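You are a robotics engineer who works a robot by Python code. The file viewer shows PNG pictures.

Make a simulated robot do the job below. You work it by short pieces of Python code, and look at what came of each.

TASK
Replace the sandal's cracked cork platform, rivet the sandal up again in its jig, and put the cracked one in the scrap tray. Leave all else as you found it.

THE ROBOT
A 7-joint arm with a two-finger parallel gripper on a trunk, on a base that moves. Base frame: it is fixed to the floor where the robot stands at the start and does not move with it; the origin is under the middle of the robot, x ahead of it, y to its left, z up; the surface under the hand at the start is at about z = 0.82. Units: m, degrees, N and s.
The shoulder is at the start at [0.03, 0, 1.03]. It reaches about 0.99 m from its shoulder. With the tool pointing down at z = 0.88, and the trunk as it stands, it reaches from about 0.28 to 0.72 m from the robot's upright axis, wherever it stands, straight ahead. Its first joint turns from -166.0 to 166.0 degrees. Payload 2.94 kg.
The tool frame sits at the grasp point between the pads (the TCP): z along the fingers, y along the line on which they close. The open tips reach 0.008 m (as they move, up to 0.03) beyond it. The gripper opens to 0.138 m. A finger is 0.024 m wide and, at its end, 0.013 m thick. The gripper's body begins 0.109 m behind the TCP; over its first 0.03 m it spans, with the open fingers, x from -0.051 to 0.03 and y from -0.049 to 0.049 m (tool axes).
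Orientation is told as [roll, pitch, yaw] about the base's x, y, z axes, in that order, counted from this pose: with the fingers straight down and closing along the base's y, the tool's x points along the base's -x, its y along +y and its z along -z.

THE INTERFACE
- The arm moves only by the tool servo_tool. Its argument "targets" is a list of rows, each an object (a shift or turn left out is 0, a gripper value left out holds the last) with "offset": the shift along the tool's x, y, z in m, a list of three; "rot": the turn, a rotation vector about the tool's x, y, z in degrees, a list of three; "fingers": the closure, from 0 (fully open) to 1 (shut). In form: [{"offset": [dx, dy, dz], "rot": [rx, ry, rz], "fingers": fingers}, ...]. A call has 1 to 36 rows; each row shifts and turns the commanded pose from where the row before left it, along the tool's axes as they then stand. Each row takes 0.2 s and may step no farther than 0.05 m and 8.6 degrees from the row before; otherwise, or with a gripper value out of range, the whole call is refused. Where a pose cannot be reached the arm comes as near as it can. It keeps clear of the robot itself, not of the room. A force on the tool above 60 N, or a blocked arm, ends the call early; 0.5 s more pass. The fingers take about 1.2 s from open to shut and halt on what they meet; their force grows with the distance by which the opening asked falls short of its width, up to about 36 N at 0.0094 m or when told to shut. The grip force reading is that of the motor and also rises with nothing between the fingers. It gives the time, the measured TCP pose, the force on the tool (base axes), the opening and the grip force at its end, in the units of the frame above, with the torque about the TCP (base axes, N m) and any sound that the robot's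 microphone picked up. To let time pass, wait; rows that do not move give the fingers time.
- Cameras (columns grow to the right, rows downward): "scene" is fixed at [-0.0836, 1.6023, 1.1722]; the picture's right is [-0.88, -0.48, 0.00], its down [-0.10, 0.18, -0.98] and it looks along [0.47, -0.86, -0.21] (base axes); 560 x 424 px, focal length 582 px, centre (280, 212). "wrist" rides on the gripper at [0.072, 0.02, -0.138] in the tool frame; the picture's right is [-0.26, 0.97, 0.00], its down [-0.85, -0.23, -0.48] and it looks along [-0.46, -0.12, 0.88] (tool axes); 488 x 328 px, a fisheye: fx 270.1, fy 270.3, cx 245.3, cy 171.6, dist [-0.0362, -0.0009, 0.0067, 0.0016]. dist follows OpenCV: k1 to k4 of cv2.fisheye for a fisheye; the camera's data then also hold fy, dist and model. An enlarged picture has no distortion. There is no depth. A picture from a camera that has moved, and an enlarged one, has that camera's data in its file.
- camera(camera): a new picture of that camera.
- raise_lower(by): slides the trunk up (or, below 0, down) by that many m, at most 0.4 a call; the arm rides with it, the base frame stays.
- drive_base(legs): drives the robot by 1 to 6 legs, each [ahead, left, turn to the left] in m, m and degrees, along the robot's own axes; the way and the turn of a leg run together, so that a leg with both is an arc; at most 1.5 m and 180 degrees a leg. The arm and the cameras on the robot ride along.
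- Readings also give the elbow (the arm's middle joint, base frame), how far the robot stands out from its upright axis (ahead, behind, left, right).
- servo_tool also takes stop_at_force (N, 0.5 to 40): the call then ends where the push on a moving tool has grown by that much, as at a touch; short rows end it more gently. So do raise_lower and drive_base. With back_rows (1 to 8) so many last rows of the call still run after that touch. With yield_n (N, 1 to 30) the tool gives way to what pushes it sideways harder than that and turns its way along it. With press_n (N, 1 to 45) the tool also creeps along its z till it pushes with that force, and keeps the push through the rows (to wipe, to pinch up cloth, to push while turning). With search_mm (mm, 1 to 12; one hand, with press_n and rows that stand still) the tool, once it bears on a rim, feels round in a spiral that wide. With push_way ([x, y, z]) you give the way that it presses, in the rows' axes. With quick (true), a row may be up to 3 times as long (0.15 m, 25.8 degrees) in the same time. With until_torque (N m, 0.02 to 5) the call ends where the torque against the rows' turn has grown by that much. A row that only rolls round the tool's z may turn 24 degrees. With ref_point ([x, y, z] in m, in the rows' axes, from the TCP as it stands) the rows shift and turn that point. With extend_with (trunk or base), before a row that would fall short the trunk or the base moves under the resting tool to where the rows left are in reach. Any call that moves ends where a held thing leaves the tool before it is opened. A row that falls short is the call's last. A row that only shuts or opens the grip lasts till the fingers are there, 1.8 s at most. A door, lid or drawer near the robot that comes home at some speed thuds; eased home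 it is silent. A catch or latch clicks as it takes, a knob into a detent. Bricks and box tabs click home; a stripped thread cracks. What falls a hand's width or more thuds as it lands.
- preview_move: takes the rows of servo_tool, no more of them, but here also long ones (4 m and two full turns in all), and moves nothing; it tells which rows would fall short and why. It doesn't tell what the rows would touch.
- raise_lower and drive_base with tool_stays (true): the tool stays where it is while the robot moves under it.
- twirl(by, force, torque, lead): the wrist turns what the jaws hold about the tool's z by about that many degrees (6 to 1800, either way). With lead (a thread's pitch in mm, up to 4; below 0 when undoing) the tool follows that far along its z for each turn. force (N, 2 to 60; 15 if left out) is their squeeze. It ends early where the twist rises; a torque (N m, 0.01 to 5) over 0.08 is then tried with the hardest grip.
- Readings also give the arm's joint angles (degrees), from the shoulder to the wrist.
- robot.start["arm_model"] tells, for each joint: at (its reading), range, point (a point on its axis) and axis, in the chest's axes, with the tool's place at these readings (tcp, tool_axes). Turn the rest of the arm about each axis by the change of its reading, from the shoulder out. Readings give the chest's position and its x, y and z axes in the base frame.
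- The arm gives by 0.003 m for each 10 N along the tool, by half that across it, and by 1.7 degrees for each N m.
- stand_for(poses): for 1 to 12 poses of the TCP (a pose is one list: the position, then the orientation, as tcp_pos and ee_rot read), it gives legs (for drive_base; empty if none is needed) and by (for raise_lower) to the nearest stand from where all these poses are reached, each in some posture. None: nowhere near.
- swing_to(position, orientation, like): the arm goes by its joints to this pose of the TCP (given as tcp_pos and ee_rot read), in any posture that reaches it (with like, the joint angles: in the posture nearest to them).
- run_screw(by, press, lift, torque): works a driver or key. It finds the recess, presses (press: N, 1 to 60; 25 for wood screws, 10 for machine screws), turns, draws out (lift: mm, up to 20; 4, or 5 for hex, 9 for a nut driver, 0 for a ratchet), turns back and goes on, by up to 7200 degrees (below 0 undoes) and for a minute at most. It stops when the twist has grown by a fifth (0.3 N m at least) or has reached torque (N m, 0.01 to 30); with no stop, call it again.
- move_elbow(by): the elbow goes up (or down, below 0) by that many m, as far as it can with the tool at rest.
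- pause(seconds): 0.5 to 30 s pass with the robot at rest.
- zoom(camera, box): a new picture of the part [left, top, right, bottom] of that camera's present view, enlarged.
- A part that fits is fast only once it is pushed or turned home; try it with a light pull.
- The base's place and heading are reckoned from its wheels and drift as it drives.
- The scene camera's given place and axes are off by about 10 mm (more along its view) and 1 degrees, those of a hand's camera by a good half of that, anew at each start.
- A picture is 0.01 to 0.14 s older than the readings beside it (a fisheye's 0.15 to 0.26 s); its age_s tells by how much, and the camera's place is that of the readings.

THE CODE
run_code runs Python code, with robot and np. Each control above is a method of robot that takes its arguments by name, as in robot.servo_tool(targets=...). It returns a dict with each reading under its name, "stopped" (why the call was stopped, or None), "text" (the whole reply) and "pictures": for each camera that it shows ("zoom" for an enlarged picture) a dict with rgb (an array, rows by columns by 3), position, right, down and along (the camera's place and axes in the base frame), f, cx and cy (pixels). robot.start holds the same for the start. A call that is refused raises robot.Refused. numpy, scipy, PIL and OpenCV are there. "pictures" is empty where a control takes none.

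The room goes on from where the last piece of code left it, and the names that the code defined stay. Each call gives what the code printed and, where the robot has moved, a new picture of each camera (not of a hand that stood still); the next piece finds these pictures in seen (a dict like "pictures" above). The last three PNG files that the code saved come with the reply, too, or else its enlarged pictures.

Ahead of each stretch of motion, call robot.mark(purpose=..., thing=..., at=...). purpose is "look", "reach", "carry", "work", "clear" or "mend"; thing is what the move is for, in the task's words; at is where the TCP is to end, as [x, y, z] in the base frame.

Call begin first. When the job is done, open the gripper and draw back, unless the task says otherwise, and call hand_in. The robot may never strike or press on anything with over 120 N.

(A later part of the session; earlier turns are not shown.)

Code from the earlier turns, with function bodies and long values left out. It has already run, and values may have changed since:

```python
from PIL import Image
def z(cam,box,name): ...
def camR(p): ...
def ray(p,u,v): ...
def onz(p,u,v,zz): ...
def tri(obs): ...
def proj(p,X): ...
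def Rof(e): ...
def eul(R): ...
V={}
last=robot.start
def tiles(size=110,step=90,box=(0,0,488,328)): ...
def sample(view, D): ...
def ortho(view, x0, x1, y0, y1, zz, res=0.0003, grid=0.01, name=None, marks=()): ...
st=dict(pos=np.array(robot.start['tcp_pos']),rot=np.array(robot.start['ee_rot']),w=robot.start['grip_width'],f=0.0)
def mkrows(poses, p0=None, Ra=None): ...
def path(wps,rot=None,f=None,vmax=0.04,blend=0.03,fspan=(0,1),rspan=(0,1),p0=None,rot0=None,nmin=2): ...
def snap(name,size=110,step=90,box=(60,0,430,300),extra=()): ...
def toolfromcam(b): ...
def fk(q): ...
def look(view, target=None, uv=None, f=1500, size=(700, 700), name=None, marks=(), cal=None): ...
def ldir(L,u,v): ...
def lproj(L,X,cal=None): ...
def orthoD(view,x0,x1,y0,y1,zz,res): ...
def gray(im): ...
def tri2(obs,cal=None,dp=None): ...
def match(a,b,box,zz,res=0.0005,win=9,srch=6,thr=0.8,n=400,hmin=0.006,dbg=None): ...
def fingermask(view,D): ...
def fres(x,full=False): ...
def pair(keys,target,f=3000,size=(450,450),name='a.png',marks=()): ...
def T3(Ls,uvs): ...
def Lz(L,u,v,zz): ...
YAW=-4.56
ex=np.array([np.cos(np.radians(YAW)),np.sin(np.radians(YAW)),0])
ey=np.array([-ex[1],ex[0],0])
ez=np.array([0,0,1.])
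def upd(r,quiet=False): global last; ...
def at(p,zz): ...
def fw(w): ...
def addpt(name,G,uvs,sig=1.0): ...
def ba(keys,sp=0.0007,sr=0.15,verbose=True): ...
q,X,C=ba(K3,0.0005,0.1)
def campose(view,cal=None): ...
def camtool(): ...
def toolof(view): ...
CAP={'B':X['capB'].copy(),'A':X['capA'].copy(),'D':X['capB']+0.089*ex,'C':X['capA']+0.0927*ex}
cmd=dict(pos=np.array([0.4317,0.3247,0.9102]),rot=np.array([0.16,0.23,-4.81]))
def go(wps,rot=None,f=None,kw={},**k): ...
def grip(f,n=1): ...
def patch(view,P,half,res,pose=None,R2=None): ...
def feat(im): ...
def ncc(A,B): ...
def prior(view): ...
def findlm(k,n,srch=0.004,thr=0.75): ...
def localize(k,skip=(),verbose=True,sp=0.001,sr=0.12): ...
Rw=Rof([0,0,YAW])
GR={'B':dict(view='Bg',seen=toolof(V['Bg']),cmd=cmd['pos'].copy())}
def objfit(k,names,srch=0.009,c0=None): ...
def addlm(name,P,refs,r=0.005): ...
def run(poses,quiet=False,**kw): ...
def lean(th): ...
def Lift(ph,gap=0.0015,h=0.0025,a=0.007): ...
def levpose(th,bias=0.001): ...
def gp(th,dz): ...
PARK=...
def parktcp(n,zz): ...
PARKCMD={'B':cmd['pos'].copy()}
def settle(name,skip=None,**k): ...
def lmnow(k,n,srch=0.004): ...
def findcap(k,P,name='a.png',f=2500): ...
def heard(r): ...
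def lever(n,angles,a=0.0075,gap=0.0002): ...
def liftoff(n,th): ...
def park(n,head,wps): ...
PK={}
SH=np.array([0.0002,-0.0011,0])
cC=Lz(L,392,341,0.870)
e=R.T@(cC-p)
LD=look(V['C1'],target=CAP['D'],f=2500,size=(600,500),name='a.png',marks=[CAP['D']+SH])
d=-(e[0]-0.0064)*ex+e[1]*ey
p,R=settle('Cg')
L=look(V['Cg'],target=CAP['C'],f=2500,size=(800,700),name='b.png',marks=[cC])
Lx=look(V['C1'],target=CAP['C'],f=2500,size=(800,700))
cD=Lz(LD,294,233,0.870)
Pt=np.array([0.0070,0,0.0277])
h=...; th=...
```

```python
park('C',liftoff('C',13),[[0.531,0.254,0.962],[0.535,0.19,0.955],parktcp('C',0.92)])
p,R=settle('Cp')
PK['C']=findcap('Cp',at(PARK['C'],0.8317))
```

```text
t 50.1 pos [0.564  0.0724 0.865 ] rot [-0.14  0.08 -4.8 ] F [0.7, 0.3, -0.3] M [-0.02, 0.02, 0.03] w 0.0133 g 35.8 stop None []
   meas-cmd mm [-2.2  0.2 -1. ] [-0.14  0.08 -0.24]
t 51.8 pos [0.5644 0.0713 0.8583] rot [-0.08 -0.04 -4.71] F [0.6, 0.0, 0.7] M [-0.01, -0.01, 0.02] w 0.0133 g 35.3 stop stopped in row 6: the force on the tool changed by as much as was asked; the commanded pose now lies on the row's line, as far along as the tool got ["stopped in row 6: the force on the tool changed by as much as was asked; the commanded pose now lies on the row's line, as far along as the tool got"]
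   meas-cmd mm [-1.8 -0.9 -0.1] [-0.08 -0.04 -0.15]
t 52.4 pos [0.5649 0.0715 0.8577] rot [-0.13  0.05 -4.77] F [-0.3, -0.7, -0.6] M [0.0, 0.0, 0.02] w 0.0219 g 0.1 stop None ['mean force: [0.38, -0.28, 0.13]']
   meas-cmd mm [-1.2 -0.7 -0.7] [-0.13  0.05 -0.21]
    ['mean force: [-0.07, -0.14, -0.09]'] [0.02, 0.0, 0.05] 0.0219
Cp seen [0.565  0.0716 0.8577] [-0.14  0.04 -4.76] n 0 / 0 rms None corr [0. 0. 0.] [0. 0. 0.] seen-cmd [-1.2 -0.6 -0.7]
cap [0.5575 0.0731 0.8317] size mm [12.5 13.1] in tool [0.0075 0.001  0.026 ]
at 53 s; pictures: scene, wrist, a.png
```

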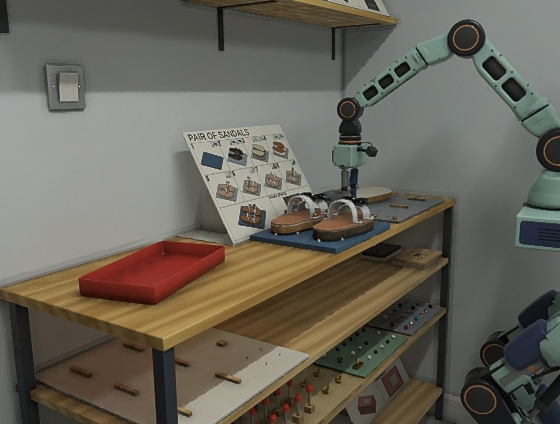

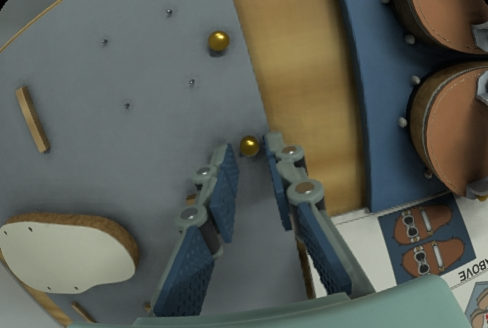

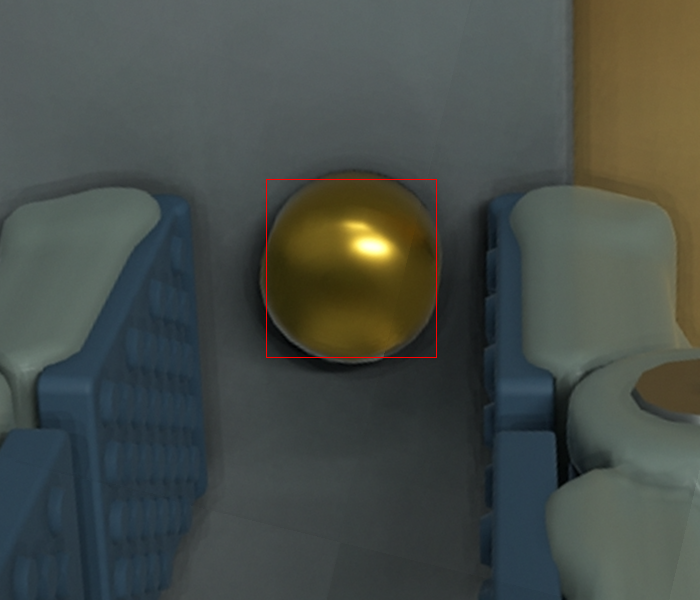

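```python
V['Cp']['tiles']+=tiles(70,55,(0,195,150,300))
tg=at(cD+0.0068*ex,0.910)
robot.mark(purpose='reach',thing='rivet cap',at=list(at(tg,0.896)))
go([at(cmd['pos'],0.925),[0.545,0.18,0.968],at(tg+0.003*ex,0.968),tg],vmax=0.045,blend=0.035,f=fw(0.018),fspan=(0.3,0.8))
p,R=settle('D1')
L=look(V['D1'],target=cD,f=2500,size=(800,700),name='a.png',marks=[cD])
S=z('scene',[300,185,350,230],'b.png')
```

```text
t 55.3 pos [0.526  0.3152 0.9089] rot [-0.07 -0.04 -4.67] F [0.6, -1.4, 1.2] M [-0.05, -0.02, 0.04] w 0.0188 g 0.0 stop None []
   meas-cmd mm [-4.  -0.6 -1.1] [-0.07 -0.04 -0.11]
    ['mean force: [-0.06, 0.21, 0.24]'] [0.02, -0.01, 0.02] 0.0188
D1 seen [0.526  0.3157 0.9087] [ 0.02  0.01 -4.49] n 4 / 5 rms 0.77 corr [ 0.1  0.7 -0.3] [ 0.02 -0.01  0.17] seen-cmd [-4.  -0.1 -1.3]
b.png (424, 560, 3) {'position': array([-0.0836,  1.6023,  1.1722]), 'right': array([-0.8753, -0.4835,  0.    ]), 'down': array([-0.1003,  0.1816, -0.9782]), 'along': array([ 0.473 , -0.8563, -0.2075]), 'f': 5488.1, 'cx': -144.0, 'cy': 254.4, 'age_s': 0.031}
at 56 s; pictures: scene, wrist, a.png, b.png
```

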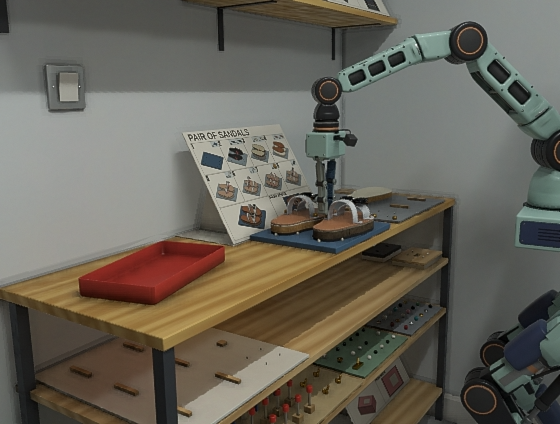

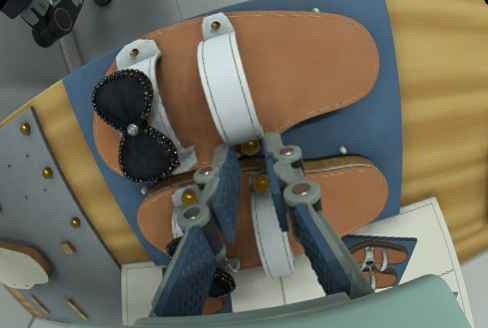

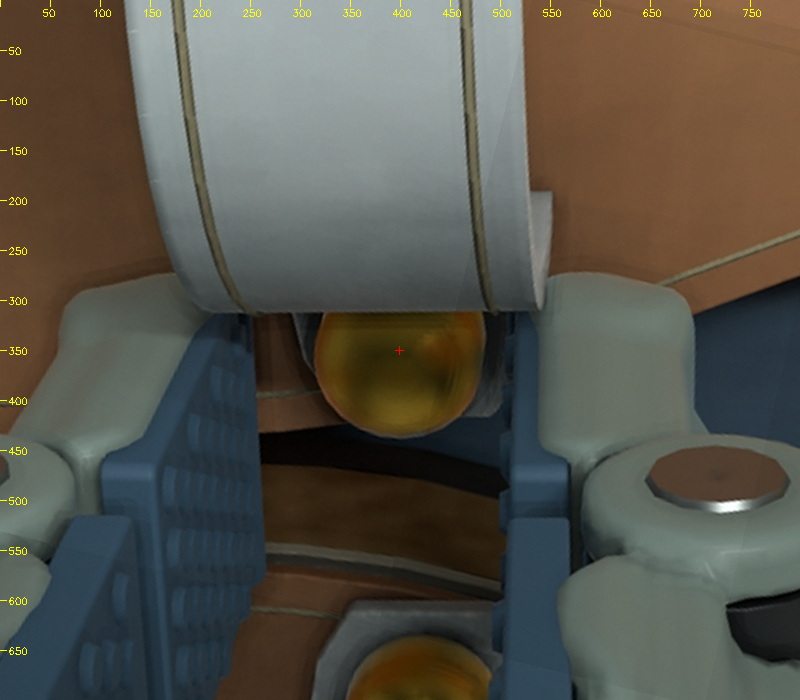

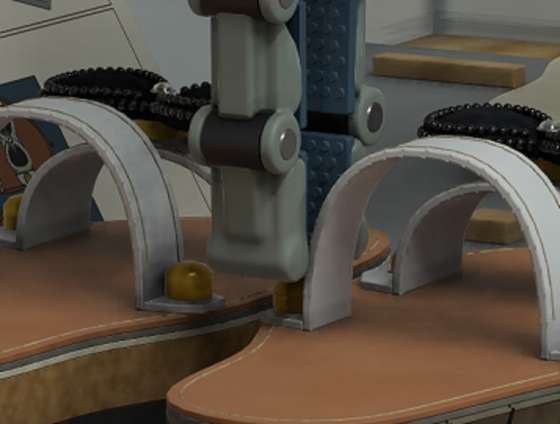

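```python
cD=Lz(L,400,349,0.870);print(cD)
go([cmd['pos']+0.003*ex+0.0005*ey-0.001*ez,cmd['pos']+0.003*ex+0.0005*ey-0.008*ez],vmax=0.004,kw=dict(stop_at_force=3))
p,R=settle('D2')
L=look(V['D2'],target=cD,f=2500,size=(800,700),name='a.png',marks=[cD]);print(R.T@(cD-p))
```

```text
[0.5232 0.3163 0.87  ]
t 57.1 pos [0.5315 0.3148 0.9023] rot [-0.07 -0.08 -4.56] F [-0.1, -0.5, 0.2] M [0.01, 0.03, -0.02] w 0.0188 g 0.2 stop None []
   meas-cmd mm [-1.6 -1.2  0.3] [-0.07 -0.08  0.  ]
    ['mean force: [0.24, 0.29, 0.24]'] [-0.01, 0.01, 0.01] 0.0188
D2 seen [0.5312 0.3162 0.9016] [-0.02 -0.05 -4.57] n 3 / 3 rms 0.38 corr [-0.1  1.4 -0.7] [ 0.06  0.02 -0.02] seen-cmd [-1.8  0.1 -0.4]
[ 0.0081 -0.0005  0.0316]
at 58 s; pictures: scene, wrist, a.png
```

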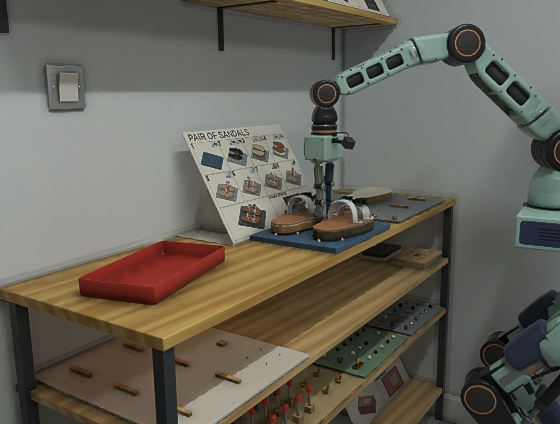

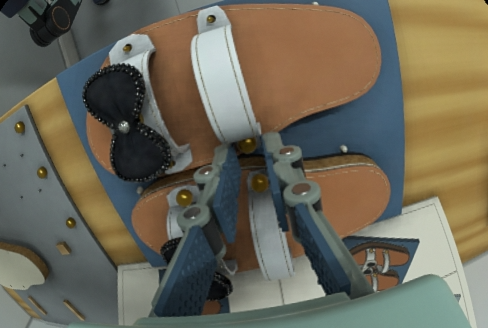

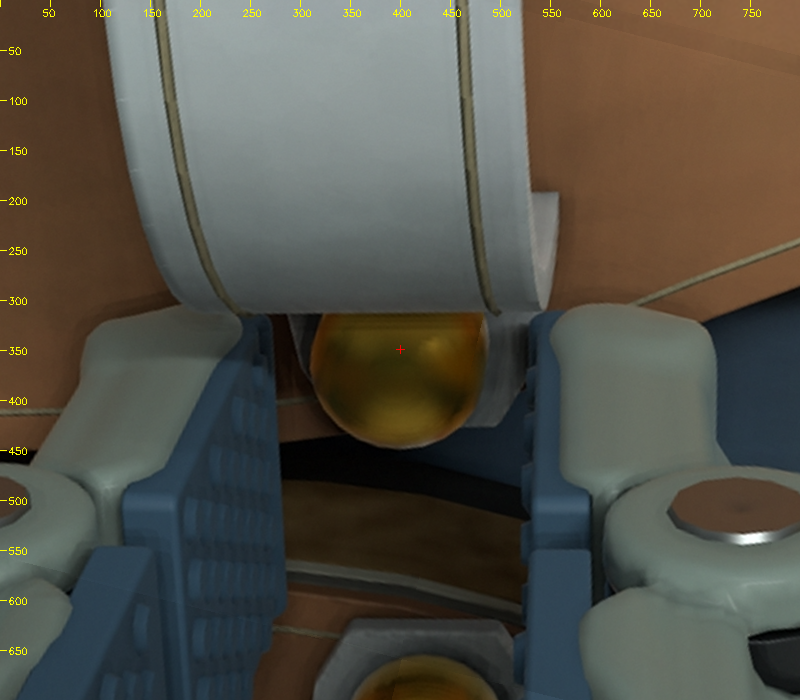

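```python
go([cmd['pos']-0.001*ex-0.0005*ey-0.002*ez,cmd['pos']-0.001*ex-0.0005*ey-0.0062*ez],vmax=0.003,kw=dict(stop_at_force=3))
grip(1.0)
p,R=settle('Dg');GR['D']=dict(view='Dg',seen=(p,R),cmd=cmd['pos'].copy());e=R.T@(cD-p);print(e)
L=look(V['Dg'],target=cD,f=2500,size=(800,700),name='a.png',marks=[cD])
if abs(st['w']-0.0132)<0.001:
    Pt=np.array([e[0]-0.0003,0,0.0277]);G0=cmd['pos']+Rw@Pt
    for angs in [[3,7,11,14],[16,18],[20,22],[24]]:
        h=lever('D',angs,gap=0.001,a=0.007);th=angs[-1]
        if h or np.linalg.norm(last['wrist_force'])>10: break
    print(th,h)
S=z('scene',[300,180,380,245],'b.png')
```

```text
t 58.8 pos [0.5309 0.3157 0.896 ] rot [ 0.01 -0.05 -4.59] F [0.8, 0.5, 1.7] M [0.04, 0.0, -0.04] w 0.0188 g 0.1 stop None []
   meas-cmd mm [-1.1  0.1  0.2] [ 0.01 -0.05 -0.03]
t 59.6 pos [0.5307 0.316  0.8958] rot [ 0.02 -0.04 -4.62] F [-0.3, 1.2, 0.3] M [-0.01, 0.0, 0.0] w 0.0134 g 35.7 stop None ['mean force: [-0.02, 0.57, 0.78]']
   meas-cmd mm [-1.3  0.4  0. ] [ 0.02 -0.04 -0.06]
    ['mean force: [0.3, 0.99, -0.02]'] [0.04, 0.01, -0.01] 0.0134
Dg seen [0.5303 0.316  0.8961] [ 0.   -0.07 -4.62] n 3 / 4 rms 0.5 corr [-0.5 -0.   0.3] [-0.03 -0.03  0.  ] seen-cmd [-1.7  0.4  0.3]
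[ 0.0072 -0.0002  0.0261]
t 61.2 pos [0.5377 0.3152 0.8939] rot [ 0.02 13.8  -4.61] F [-0.9, -0.5, 1.5] M [-0.02, -0.08, 0.0] w 0.0134 g 35.8 stop None []
   meas-cmd mm [-0.8  0.1  0.5] [ 0.02 -0.2  -0.05]
t 62.1 pos [0.5387 0.3146 0.895 ] rot [ 0.4  18.24 -4.49] F [-1.5, 1.5, -1.1] M [0.01, 0.07, -0.01] w 0.0134 g 36.2 stop None ['heard: pop']
   meas-cmd mm [-1.5 -0.3  2. ] [0.4  0.24 0.07]
18 True
b.png (424, 560, 3) {'position': array([-0.0836,  1.6023,  1.1722]), 'right': array([-0.8753, -0.4835,  0.    ]), 'down': array([-0.1003,  0.1816, -0.9782]), 'along': array([ 0.473 , -0.8563, -0.2075]), 'f': 3799.5, 'cx': -111.4, 'cy': 208.7, 'age_s': 0.03}
at 62 s; pictures: scene, wrist, a.png, b.png
```

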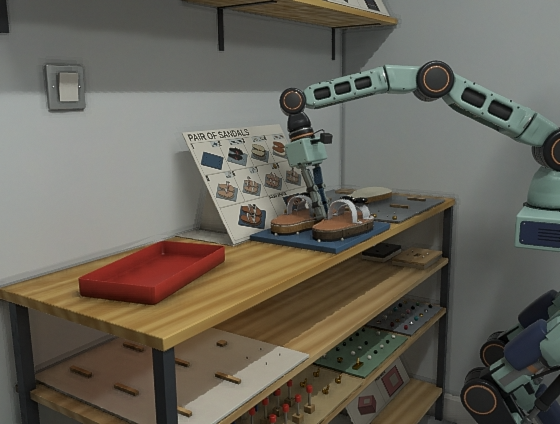

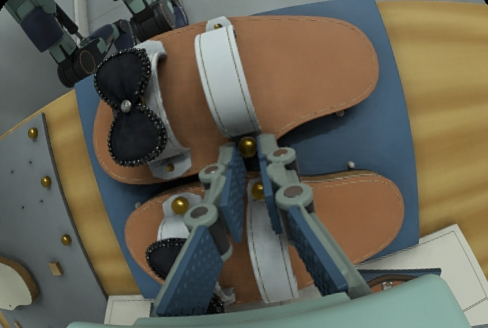

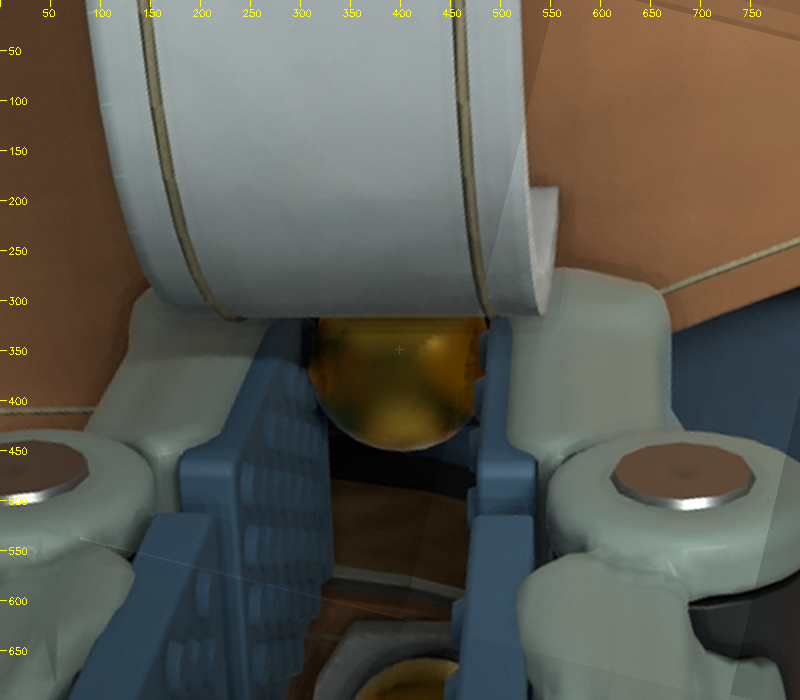

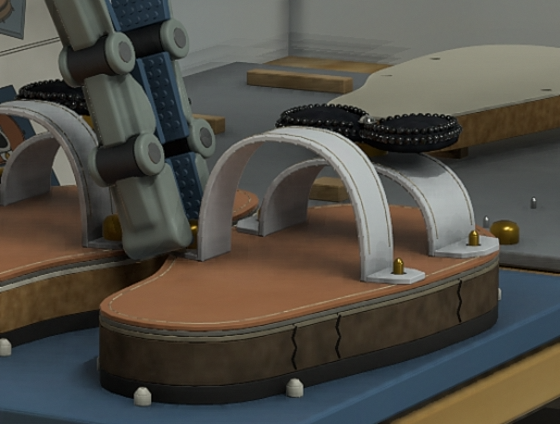

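```python
cmd['pos']=cmd['pos']-0.0012*ex;G0=G0-0.0012*ex   # my record of the commanded pose ran 1.2 mm ahead
PARK['D']=np.array([0.522,0.0757,0])
park('D',liftoff('D',18),[[0.534,0.314,0.965],[0.533,0.19,0.962],parktcp('D',0.92)])
p,R=settle('Dp',box=(0,0,430,300),extra=[(60,48,(190,110,320,220)),(70,55,(0,195,150,300))])
PK['D']=findcap('Dp',at(PARK['D'],0.8317))
S=z('scene',[300,180,400,245],'b.png')
```

```text
t 65.2 pos [0.5297 0.0746 0.8676] rot [-0.2   0.14 -4.55] F [0.4, 0.1, 0.3] M [0.0, 0.0, -0.02] w 0.0134 g 36.2 stop None []
   meas-cmd mm [ 1.5 -0.6  1.6] [-0.2   0.14  0.01]
t 66.9 pos [0.5283 0.0742 0.8587] rot [-0.23  0.13 -4.54] F [-0.2, 0.2, 1.5] M [-0.01, 0.02, 0.01] w 0.0134 g 36.0 stop stopped in row 6: the force on the tool changed by as much as was asked; the commanded pose now lies on the row's line, as far along as the tool got ["stopped in row 6: the force on the tool changed by as much as was asked; the commanded pose now lies on the row's line, as far along as the tool got"]
   meas-cmd mm [ 0.1 -1.   0.5] [-0.23  0.13  0.02]
t 67.7 pos [0.5303 0.0745 0.8572] rot [-0.16  0.18 -4.72] F [-1.0, 0.9, 0.5] M [0.01, -0.01, -0.02] w 0.0219 g 0.1 stop None ['mean force: [-0.16, -0.06, 0.28]']
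   meas-cmd mm [ 2.1 -0.7 -1. ] [-0.16  0.18 -0.16]
    ['mean force: [0.05, -0.11, -0.05]'] [-0.02, -0.02, 0.01] 0.0219
Dp seen [0.5295 0.0745 0.8577] [-0.15  0.11 -4.91] n 2 / 2 rms 0.58 corr [-0.8 -0.1  0.4] [ 0.01 -0.06 -0.18] seen-cmd [ 1.3 -0.7 -0.5]
cap [0.5224 0.0758 0.8317] size mm [12.5 13. ] in tool [0.0071 0.0008 0.026 ]
b.png (424, 560, 3) {'position': array([-0.0836,  1.6023,  1.1722]), 'right': array([-0.8753, -0.4835,  0.    ]), 'down': array([-0.1003,  0.1816, -0.9782]), 'along': array([ 0.473 , -0.8563, -0.2075]), 'f': 3261.8, 'cx': -112.0, 'cy': 209.2, 'age_s': 0.034}
at 68 s; pictures: scene, wrist, a.png, b.png
```

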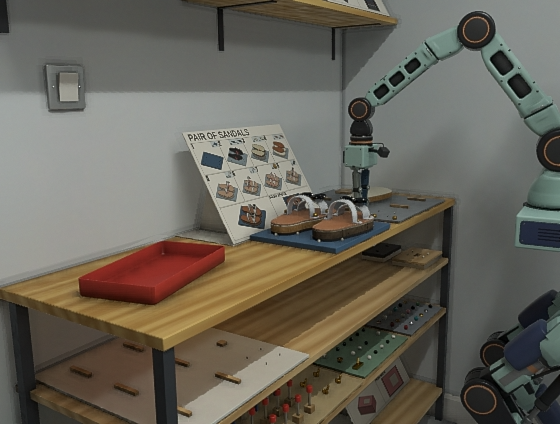

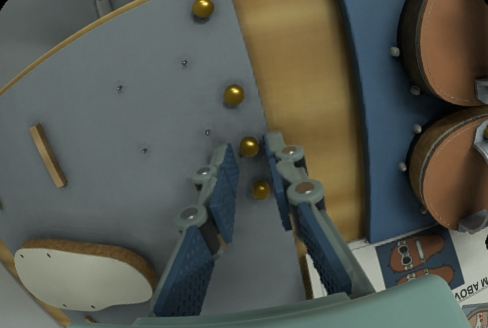

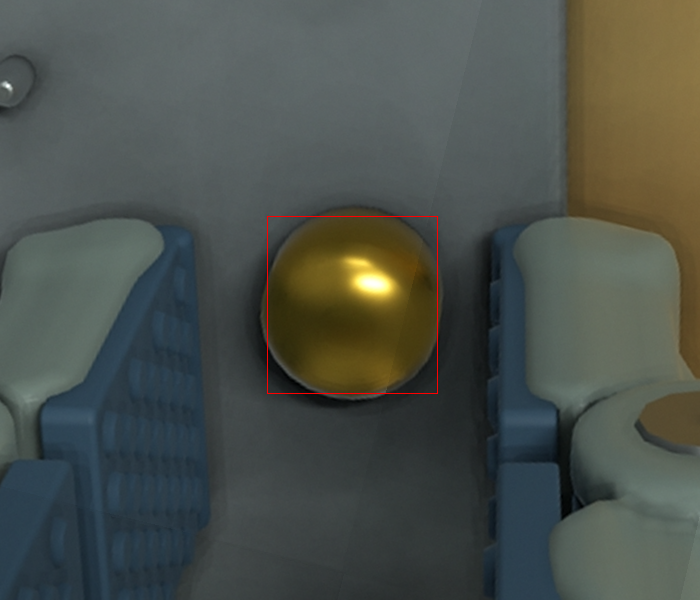

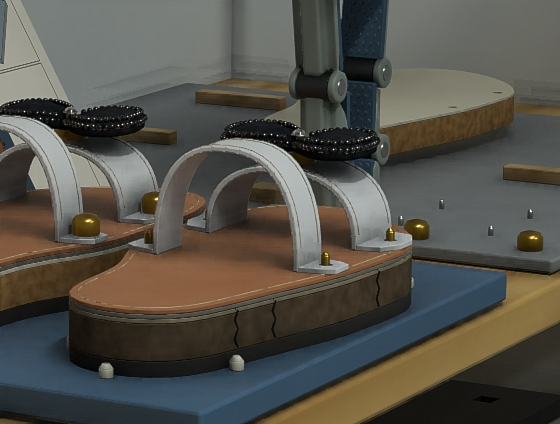

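```python
im1=ortho(V['s1'],0.40,0.80,0.42,0.95,0.821,res=0.0008,grid=0.04)
im2=ortho(V['s0'],0.40,0.80,0.42,0.95,0.821,res=0.0008,grid=0.04)
Image.fromarray(np.hstack([im1,im2])).save('a.png')
GS=pair(['A1','C1','D1'],[0.48,0.32,0.89],f=1000,size=(550,650),name='b.png')
ST=z('scene',[70,215,280,315],'c.png')
```

```text
c.png (424, 560, 3) {'position': array([-0.0836,  1.6023,  1.1722]), 'right': array([-0.8753, -0.4835,  0.    ]), 'down': array([-0.1003,  0.1816, -0.9782]), 'along': array([ 0.473 , -0.8563, -0.2075]), 'f': 1553.2, 'cx': 560.0, 'cy': 70.7, 'age_s': 0.034}
at 68 s; pictures: a.png, b.png, c.png
```

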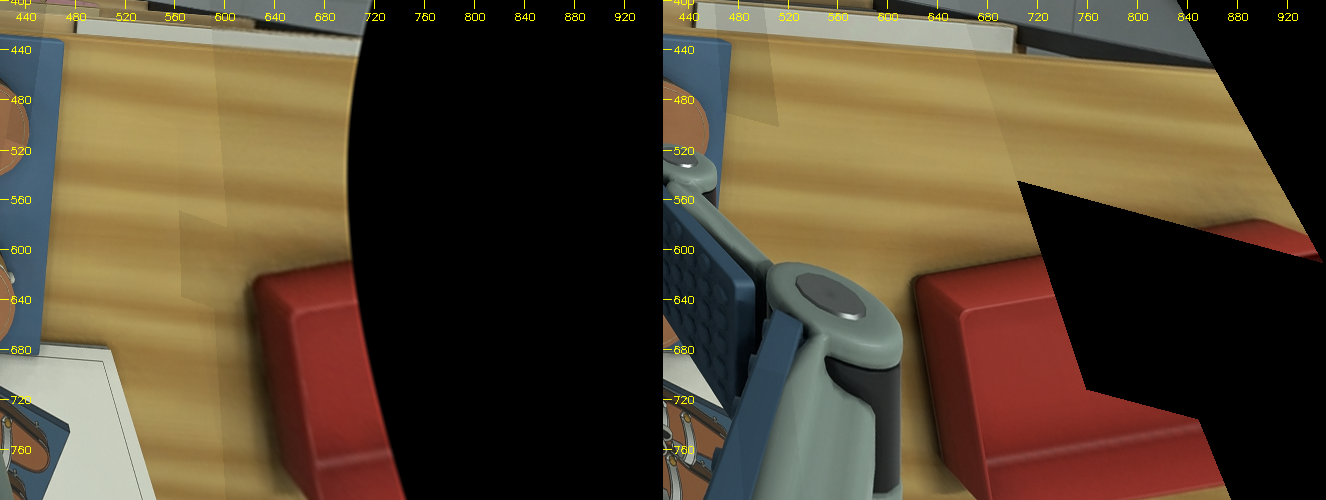

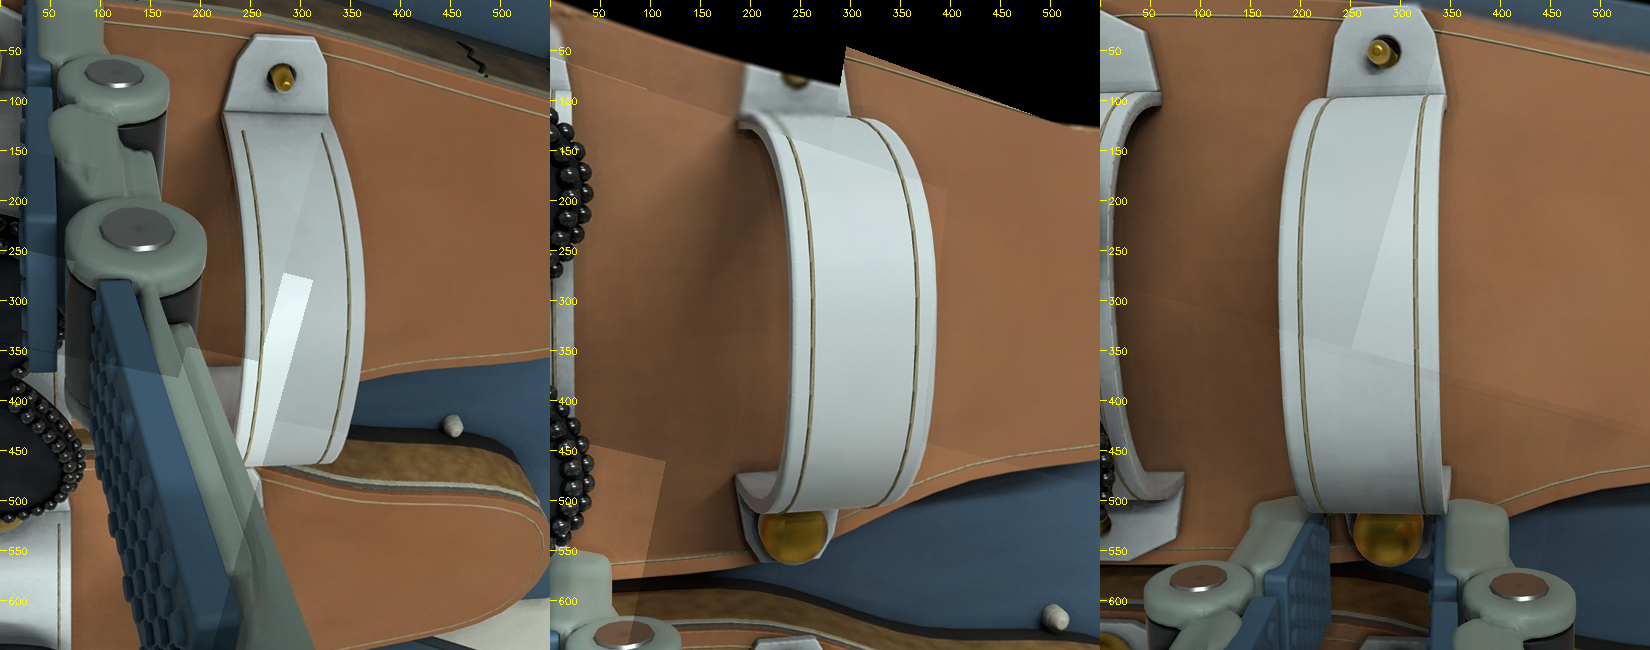

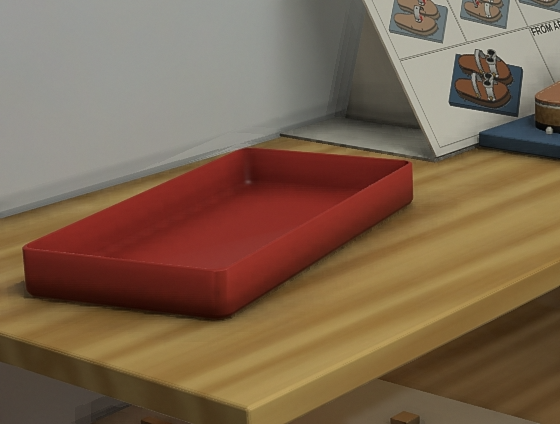

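```python
for uv in [[(261,320),(262,300),(199.5,290)],[(349,320),(367,300),(315.5,290)]]:
    P=T3(GS,[None,uv[1],uv[2]]);print((P-CAP['B'])@ex,(P-CAP['B'])@ey)
pB=T3(GS,[(285,85),None,(278,49)]);print('post B tip',pB)
print(X['stB1'],X['stB2'])
```

```text
[0.4714 0.3126 0.9133] [1.09 1.09]
0.036126380439840164 -0.008494797974944639
[0.4727 0.3289 0.913 ] [1.03 1.03]
0.036161104087127124 0.007915164241569463
[0.4345 0.3229 0.8724] [0.32 0.32]
post B tip [0.4345 0.3229 0.8724]
[0.4433 0.3156 0.8735] [0.4446 0.3316 0.8735]
at 68 s; pictures: none, as the robot has not moved
```

```python
def tail(poses,n=2,d=0.003):
    # end a path with a short slow stretch so that the arm settles
    p,R,f=poses[-1];a=poses[-2][0];L=np.linalg.norm(p-a)
    return poses+[(p,R,f)]*n
def gos(wps,rot=None,f=None,kw={},n=2,**k): return run(tail(path(wps,rot,f,p0=cmd['pos'],rot0=cmd['rot'],**k),n),**kw)
SI=np.array([0.480,0.3195,0.932])
robot.mark(purpose='reach',thing='instep strap',at=list(SI))
gos([at(cmd['pos'],0.925),[0.51,0.17,0.972],at(SI,0.972),SI],vmax=0.045,blend=0.035,f=fw(0.036),fspan=(0.25,0.7))
p,R=settle('I1',box=(60,0,430,300),extra=[(60,48,(190,50,320,220))])
ortho(V['I1'],0.40,0.62,0.15,0.48,0.865,res=0.0003,grid=0.02,name='a.png')
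S=z('scene',[310,180,380,235],'b.png')
```

```text
t 70.7 pos [0.48   0.319  0.9317] rot [ 0.16  0.11 -4.68] F [-1.0, 0.6, 0.4] M [0.0, -0.01, 0.01] w 0.0361 g 0.0 stop None ['mean force: [0.07, 0.33, -0.61]']
   meas-cmd mm [-0.  -0.5 -0.3] [ 0.16  0.11 -0.12]
    ['mean force: [-0.31, 0.14, 0.04]'] [-0.01, 0.0, -0.02] 0.0361
I1 seen [0.481  0.3197 0.9324] [ 0.11 -0.06 -4.64] n 12 / 14 rms 0.59 corr [0.9 0.7 0.6] [-0.12 -0.15  0.04] seen-cmd [1.  0.2 0.4]
b.png (424, 560, 3) {'position': array([-0.0836,  1.6023,  1.1722]), 'right': array([-0.8753, -0.4835,  0.    ]), 'down': array([-0.1003,  0.1816, -0.9782]), 'along': array([ 0.473 , -0.8563, -0.2075]), 'f': 4490.3, 'cx': -221.1, 'cy': 246.7, 'age_s': 0.022}
at 71 s; pictures: scene, wrist, a.png, b.png
```

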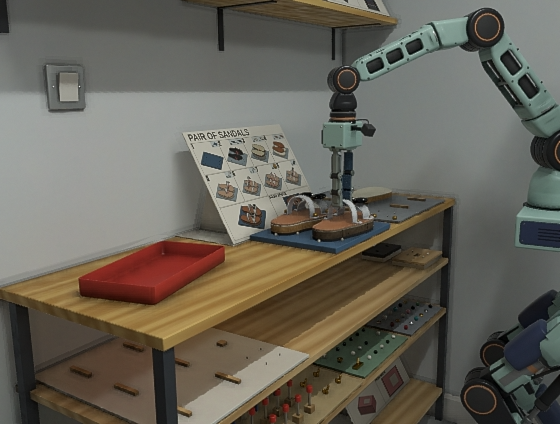

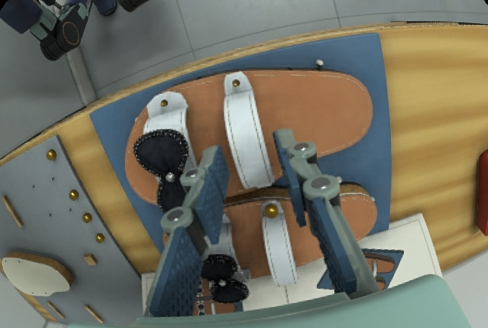

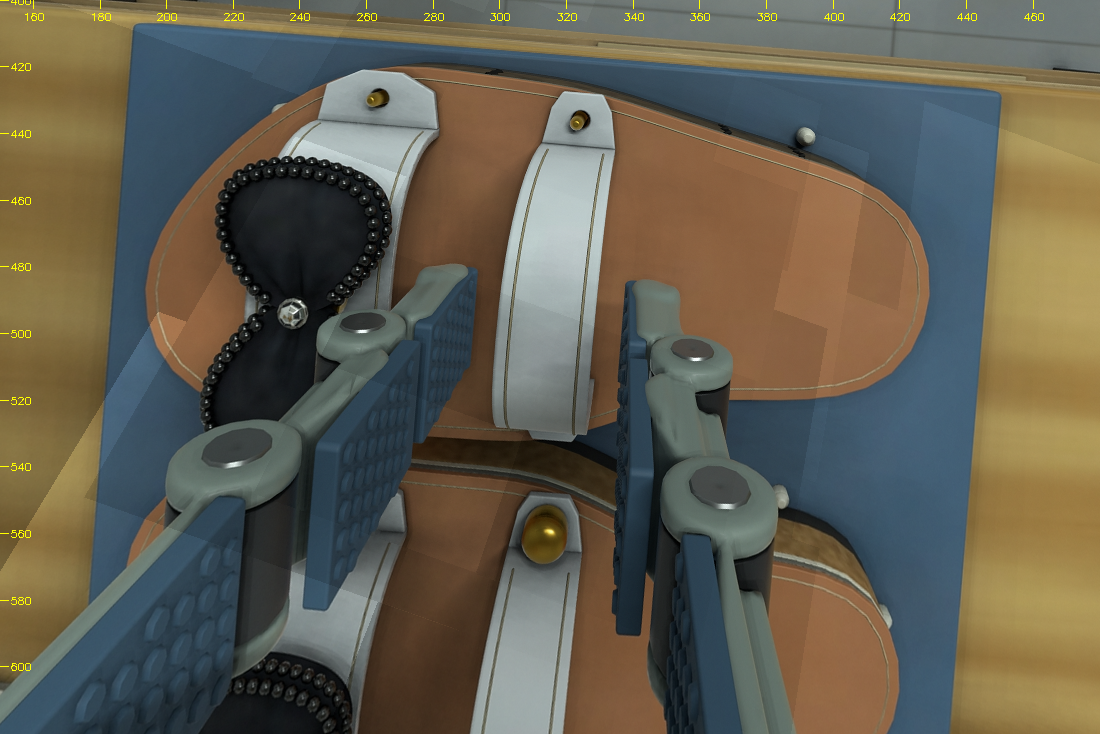

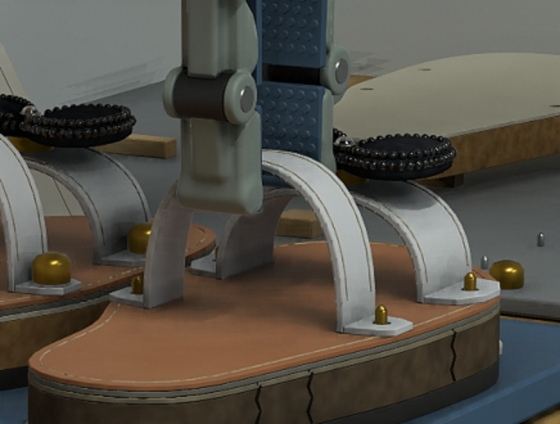

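```python
grip(fw(0.016))
p,R=settle('Ig',box=(60,0,430,300),extra=[(60,48,(190,50,320,220))])
GR['I']=dict(view='Ig',seen=(p,R),cmd=cmd['pos'].copy())
Ls=pair(['I1','Ig'],[0.47,0.32,0.875],f=1300,size=(500,700),name='a.png')
S=z('scene',[310,180,380,235],'b.png')
```

```text
t 72.0 pos [0.4801 0.3189 0.9318] rot [ 0.21  0.1  -4.67] F [0.9, 0.8, 0.5] M [0.0, -0.03, -0.05] w 0.0222 g 17.8 stop None ['mean force: [-0.02, 0.4, 0.07]']
   meas-cmd mm [ 0.1 -0.6 -0.2] [ 0.21  0.1  -0.11]
    ['mean force: [0.18, -0.16, -0.01]'] [-0.03, 0.0, 0.02] 0.0222
Ig seen [0.481  0.3196 0.9324] [ 0.1  -0.07 -4.63] n 10 / 12 rms 0.52 corr [0.9 0.7 0.6] [-0.12 -0.16  0.04] seen-cmd [1.  0.1 0.4]
b.png (424, 560, 3) {'position': array([-0.0836,  1.6023,  1.1722]), 'right': array([-0.8753, -0.4835,  0.    ]), 'down': array([-0.1003,  0.1816, -0.9782]), 'along': array([ 0.473 , -0.8563, -0.2075]), 'f': 4490.3, 'cx': -221.1, 'cy': 246.7, 'age_s': 0.028}
at 73 s; pictures: scene, wrist, a.png, b.png
```

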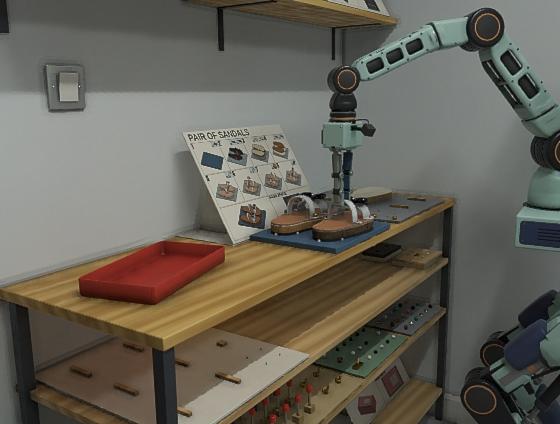

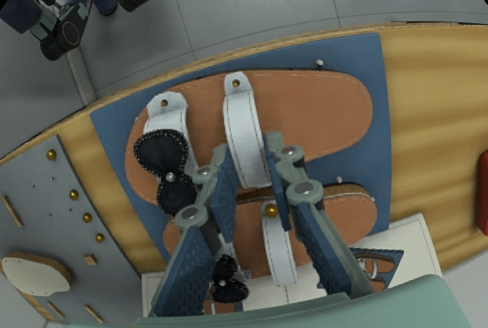

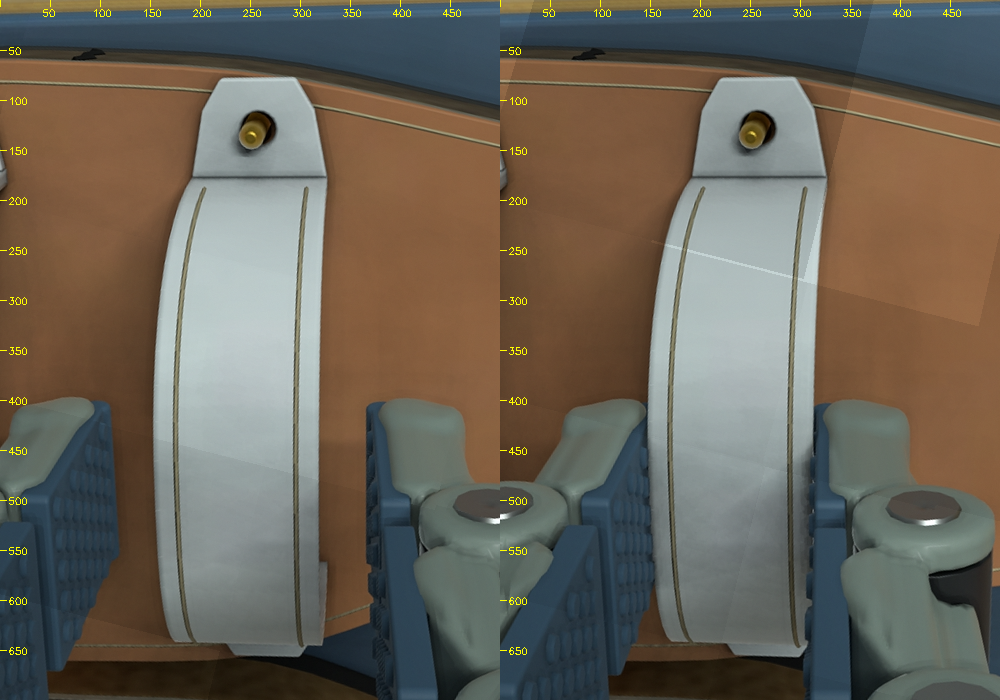

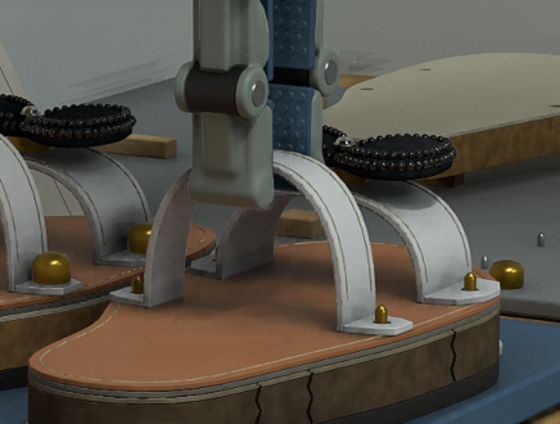

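```python
robot.mark(purpose='carry',thing='instep strap',at=[0.51,0.575,0.89])
gos([cmd['pos']+0.013*ez],vmax=0.004,kw=dict(stop_at_force=4),n=1)
p,R=settle('Iu',box=(60,0,430,300),extra=[(60,48,(190,50,320,220))])
Ls=pair(['Ig','Iu'],[0.47,0.32,0.875],f=1300,size=(500,700),name='a.png')
S=z('scene',[310,180,380,235],'b.png')
```

```text
t 74.1 pos [0.4799 0.318  0.9455] rot [ 0.12  0.04 -4.68] F [-0.5, -1.1, -0.4] M [0.02, -0.01, 0.03] w 0.0222 g 18.4 stop None []
   meas-cmd mm [-0.1 -1.5  0.5] [ 0.12  0.04 -0.12]
    ['mean force: [0.16, -0.08, 0.02]'] [-0.02, 0.0, 0.0] 0.0222
Iu seen [0.4802 0.3181 0.9458] [ 0.12 -0.1  -4.63] n 11 / 12 rms 0.82 corr [0.4 0.  0.4] [-0.01 -0.13  0.05] seen-cmd [ 0.2 -1.4  0.8]
b.png (424, 560, 3) {'position': array([-0.0836,  1.6023,  1.1722]), 'right': array([-0.8753, -0.4835,  0.    ]), 'down': array([-0.1003,  0.1816, -0.9782]), 'along': array([ 0.473 , -0.8563, -0.2075]), 'f': 4490.3, 'cx': -221.1, 'cy': 246.7, 'age_s': 0.03}
at 75 s; pictures: scene, wrist, a.png, b.png
```

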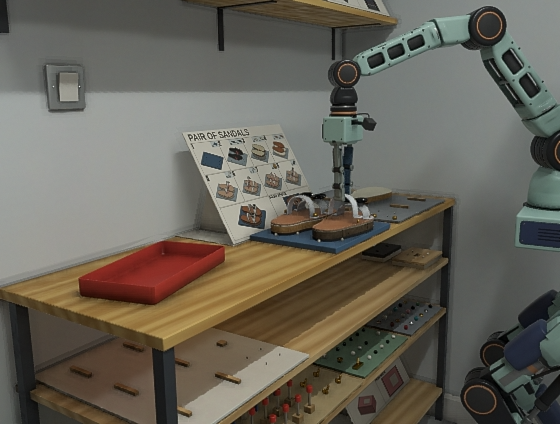

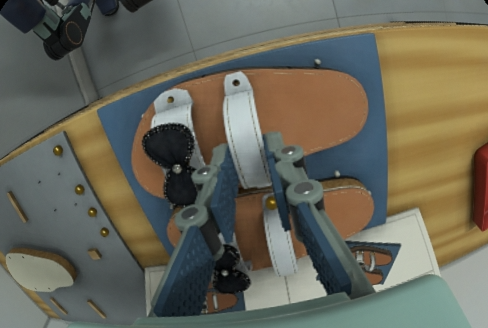

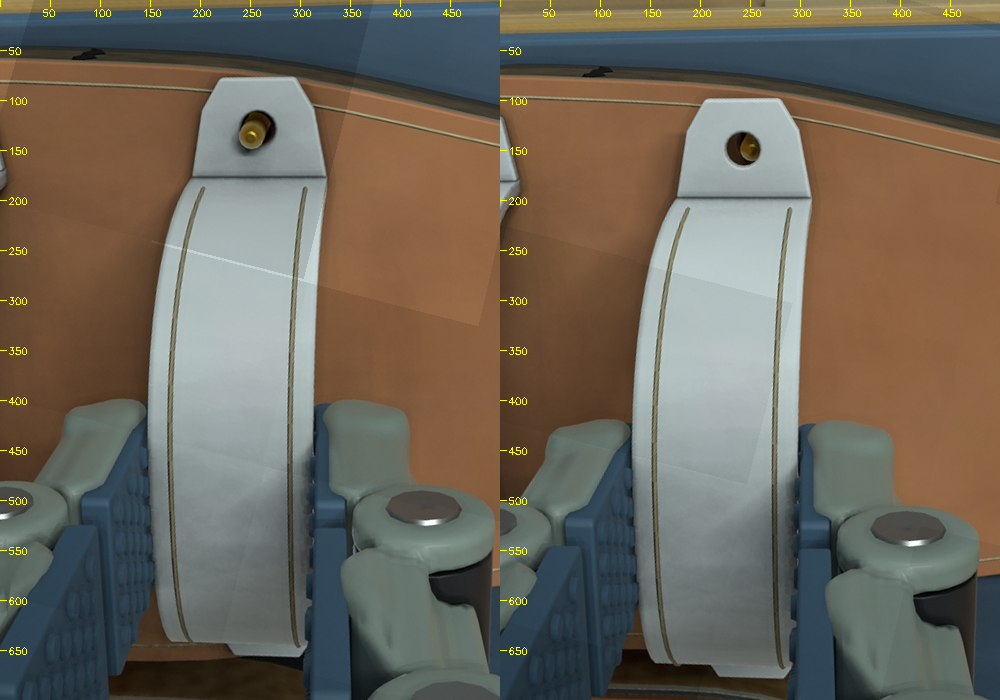

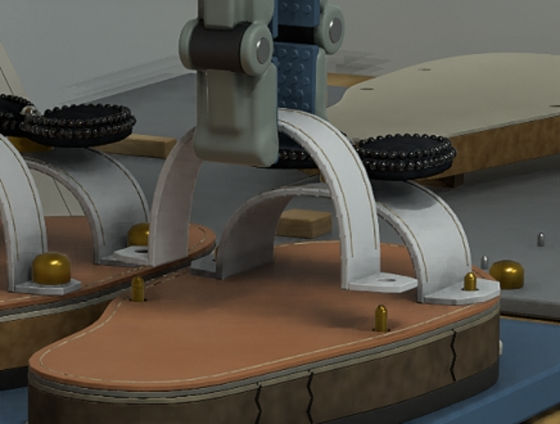

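```python
PI=np.array([0.512,0.577,0.89])
gos([[0.481,0.335,0.958],[0.505,0.53,0.945],at(PI,0.93),at(PI,0.896)],vmax=0.045,blend=0.04,n=0)
go([at(PI,0.885)],vmax=0.003,kw=dict(stop_at_force=3))
robot.mark(purpose='clear',thing='instep strap',at=list(at(PI,0.95)))
grip(fw(0.036));PARKCMD['I']=cmd['pos'].copy()
p,R=settle('Ip',box=(0,0,488,300),extra=[(60,48,(190,50,320,220))])
Ls=pair(['Ip'],at(PI,0.835)-0.01*ex,f=1300,size=(500,700),name='a.png')
ortho(V['Ip'],0.42,0.85,0.42,1.0,0.85,res=0.0006,grid=0.04,name='b.png')
```

```text
t 76.4 pos [0.5004 0.5017 0.9476] rot [ 0.13  0.06 -4.66] F [-0.1, -0.1, 0.0] M [0.01, -0.01, 0.0] w 0.0222 g 18.3 stop None ['out of reach, approached as far as the arm can: row 6 (row 6: the arm is stretched; short by 0.02 m and 0.0 degrees)']
   meas-cmd mm [-11.6 -75.3  51.6] [ 0.13  0.06 -0.1 ]
t 78.0 pos [0.5009 0.5034 0.9341] rot [ 0.09  0.12 -4.71] F [-1.4, -0.5, -0.1] M [0.02, 0.01, 0.0] w 0.0222 g 17.9 stop None []
   meas-cmd mm [-11.1 -73.6  49.1] [ 0.09  0.12 -0.15]
t 78.6 pos [0.501  0.5033 0.9342] rot [ 0.1   0.12 -4.71] F [0.9, 0.2, 0.7] M [-0.01, -0.01, -0.02] w 0.0366 g 0.1 stop None ['mean force: [0.12, -0.07, -0.23]']
   meas-cmd mm [-11.  -73.7  49.2] [ 0.1   0.12 -0.15]
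    ['mean force: [0.13, -0.32, 0.14]'] [-0.02, -0.01, -0.01] 0.036
Ip seen [0.5011 0.5036 0.9348] [ 0.06  0.05 -4.63] n 6 / 7 rms 0.81 corr [0.1 0.3 0.7] [-0.04 -0.07  0.09] seen-cmd [-10.9 -73.4  49.8]
at 79 s; pictures: scene, wrist, a.png, b.png
```

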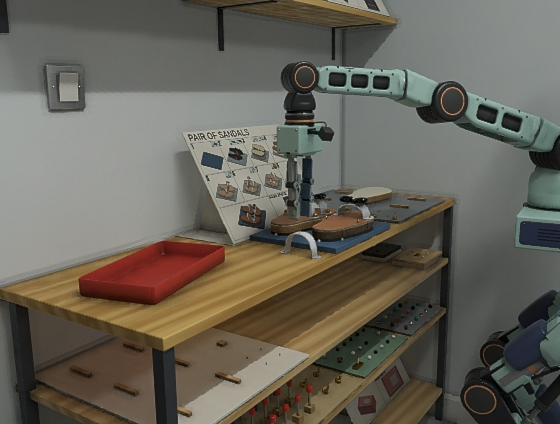

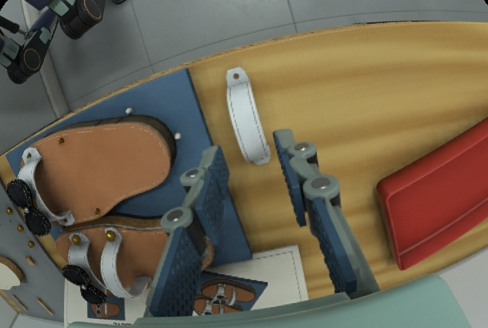

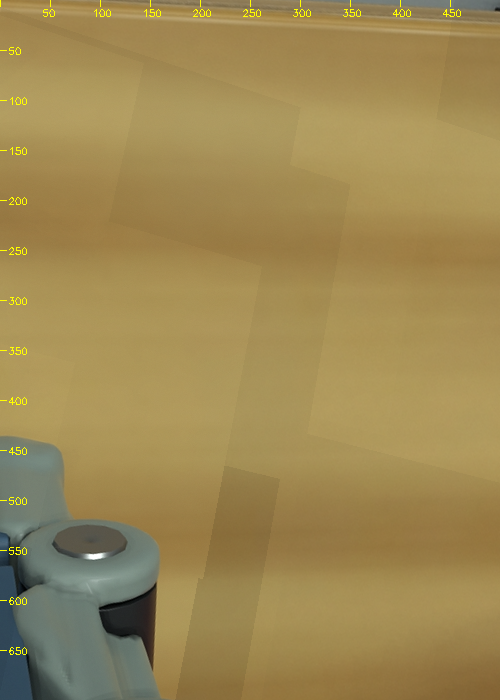

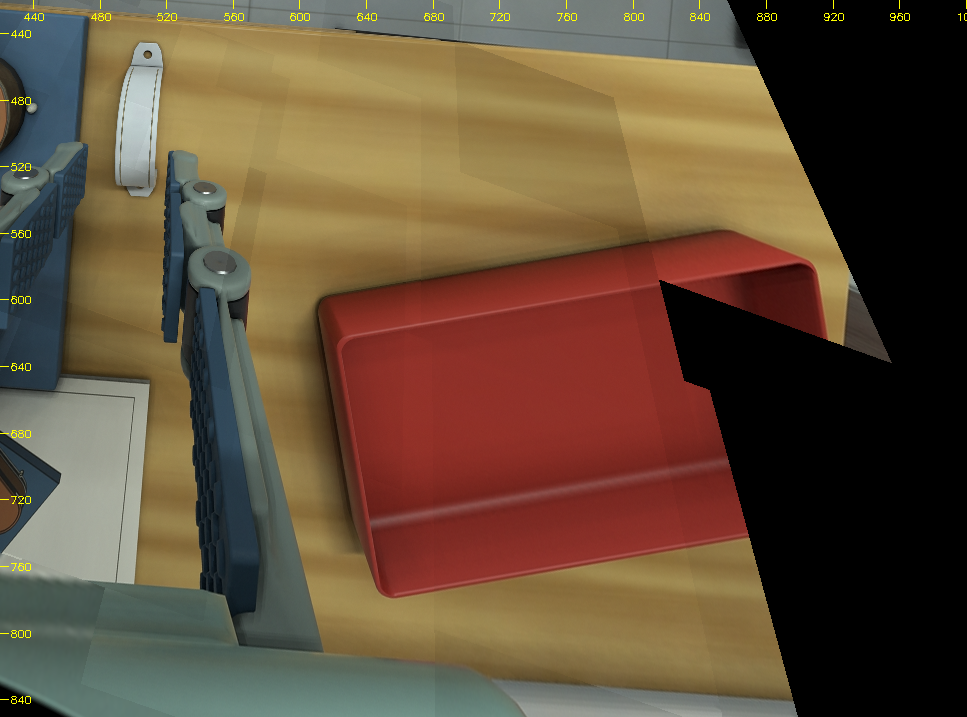

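```python
_run=run
class Short(Exception): pass
def run(poses,quiet=False,**kw):
    rows=mkrows(poses,cmd['pos'],Rof(cmd['rot']))
    pv=robot.preview_move(targets=rows)
    if 'short' in pv['text'] and 'none' not in pv['text'].lower() and 'no row' not in pv['text'].lower(): raise Short('preview: '+pv['text'])
    r=_run(poses,quiet,**kw)
    if 'out of reach' in r['text'] or np.linalg.norm(st['pos']-cmd['pos'])>0.012:
        cmd['pos']=st['pos'].copy();raise Short(r['text'])
    return r
def touched():
    if not last['stopped']: raise Short('no touch')
cmd['pos']=np.array([0.5011,0.5036,0.9345]);cmd['rot']=np.array([0,0,YAW])
print(robot.preview_move(targets=[{'offset':[0.02,-0.2,-0.02]}]))
print(robot.preview_move(targets=[{'offset':[-0.02,0.2,0.02]}]))
ortho(V['Iu'],0.42,0.53,0.21,0.31,0.906,res=0.00015,grid=0.01,name='a.png')
ortho(V['C1'],0.42,0.53,0.21,0.31,0.906,res=0.00015,grid=0.01,name='b.png')
S=z('scene',[325,188,375,226],'c.png')
```

```text
{'stopped': None, 'text': 'every row is in reach', 'every row is in reach': '', 'pictures': {}}
{'stopped': None, 'text': 'would fall short: row 1 (row 1: the arm is stretched; short by 0.198 m and 0.0 degrees; no clear posture reaches the last pose from here; it does with the base 0.212 m ahead and 0.212 to the left; with extend_with the robot looks for a place from which the rows are in reach)', 'would fall short': 'row 1 (row 1: the arm is stretched; short by 0.198 m and 0.0 degrees; no clear posture reaches the last pose from here; it does with the base 0.212 m ahead and 0.212 to the left; with extend_with the robot looks for a place from which the rows are in reach)', 'pictures': {}}
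c.png (424, 560, 3) {'position': array([-0.0836,  1.6023,  1.1722]), 'right': array([-0.8753, -0.4835,  0.    ]), 'down': array([-0.1003,  0.1816, -0.9782]), 'along': array([ 0.473 , -0.8563, -0.2075]), 'f': 6499.1, 'cx': -501.1, 'cy': 267.8, 'age_s': 0.023}
at 79 s; pictures: scene, wrist, a.png, b.png, c.png
```

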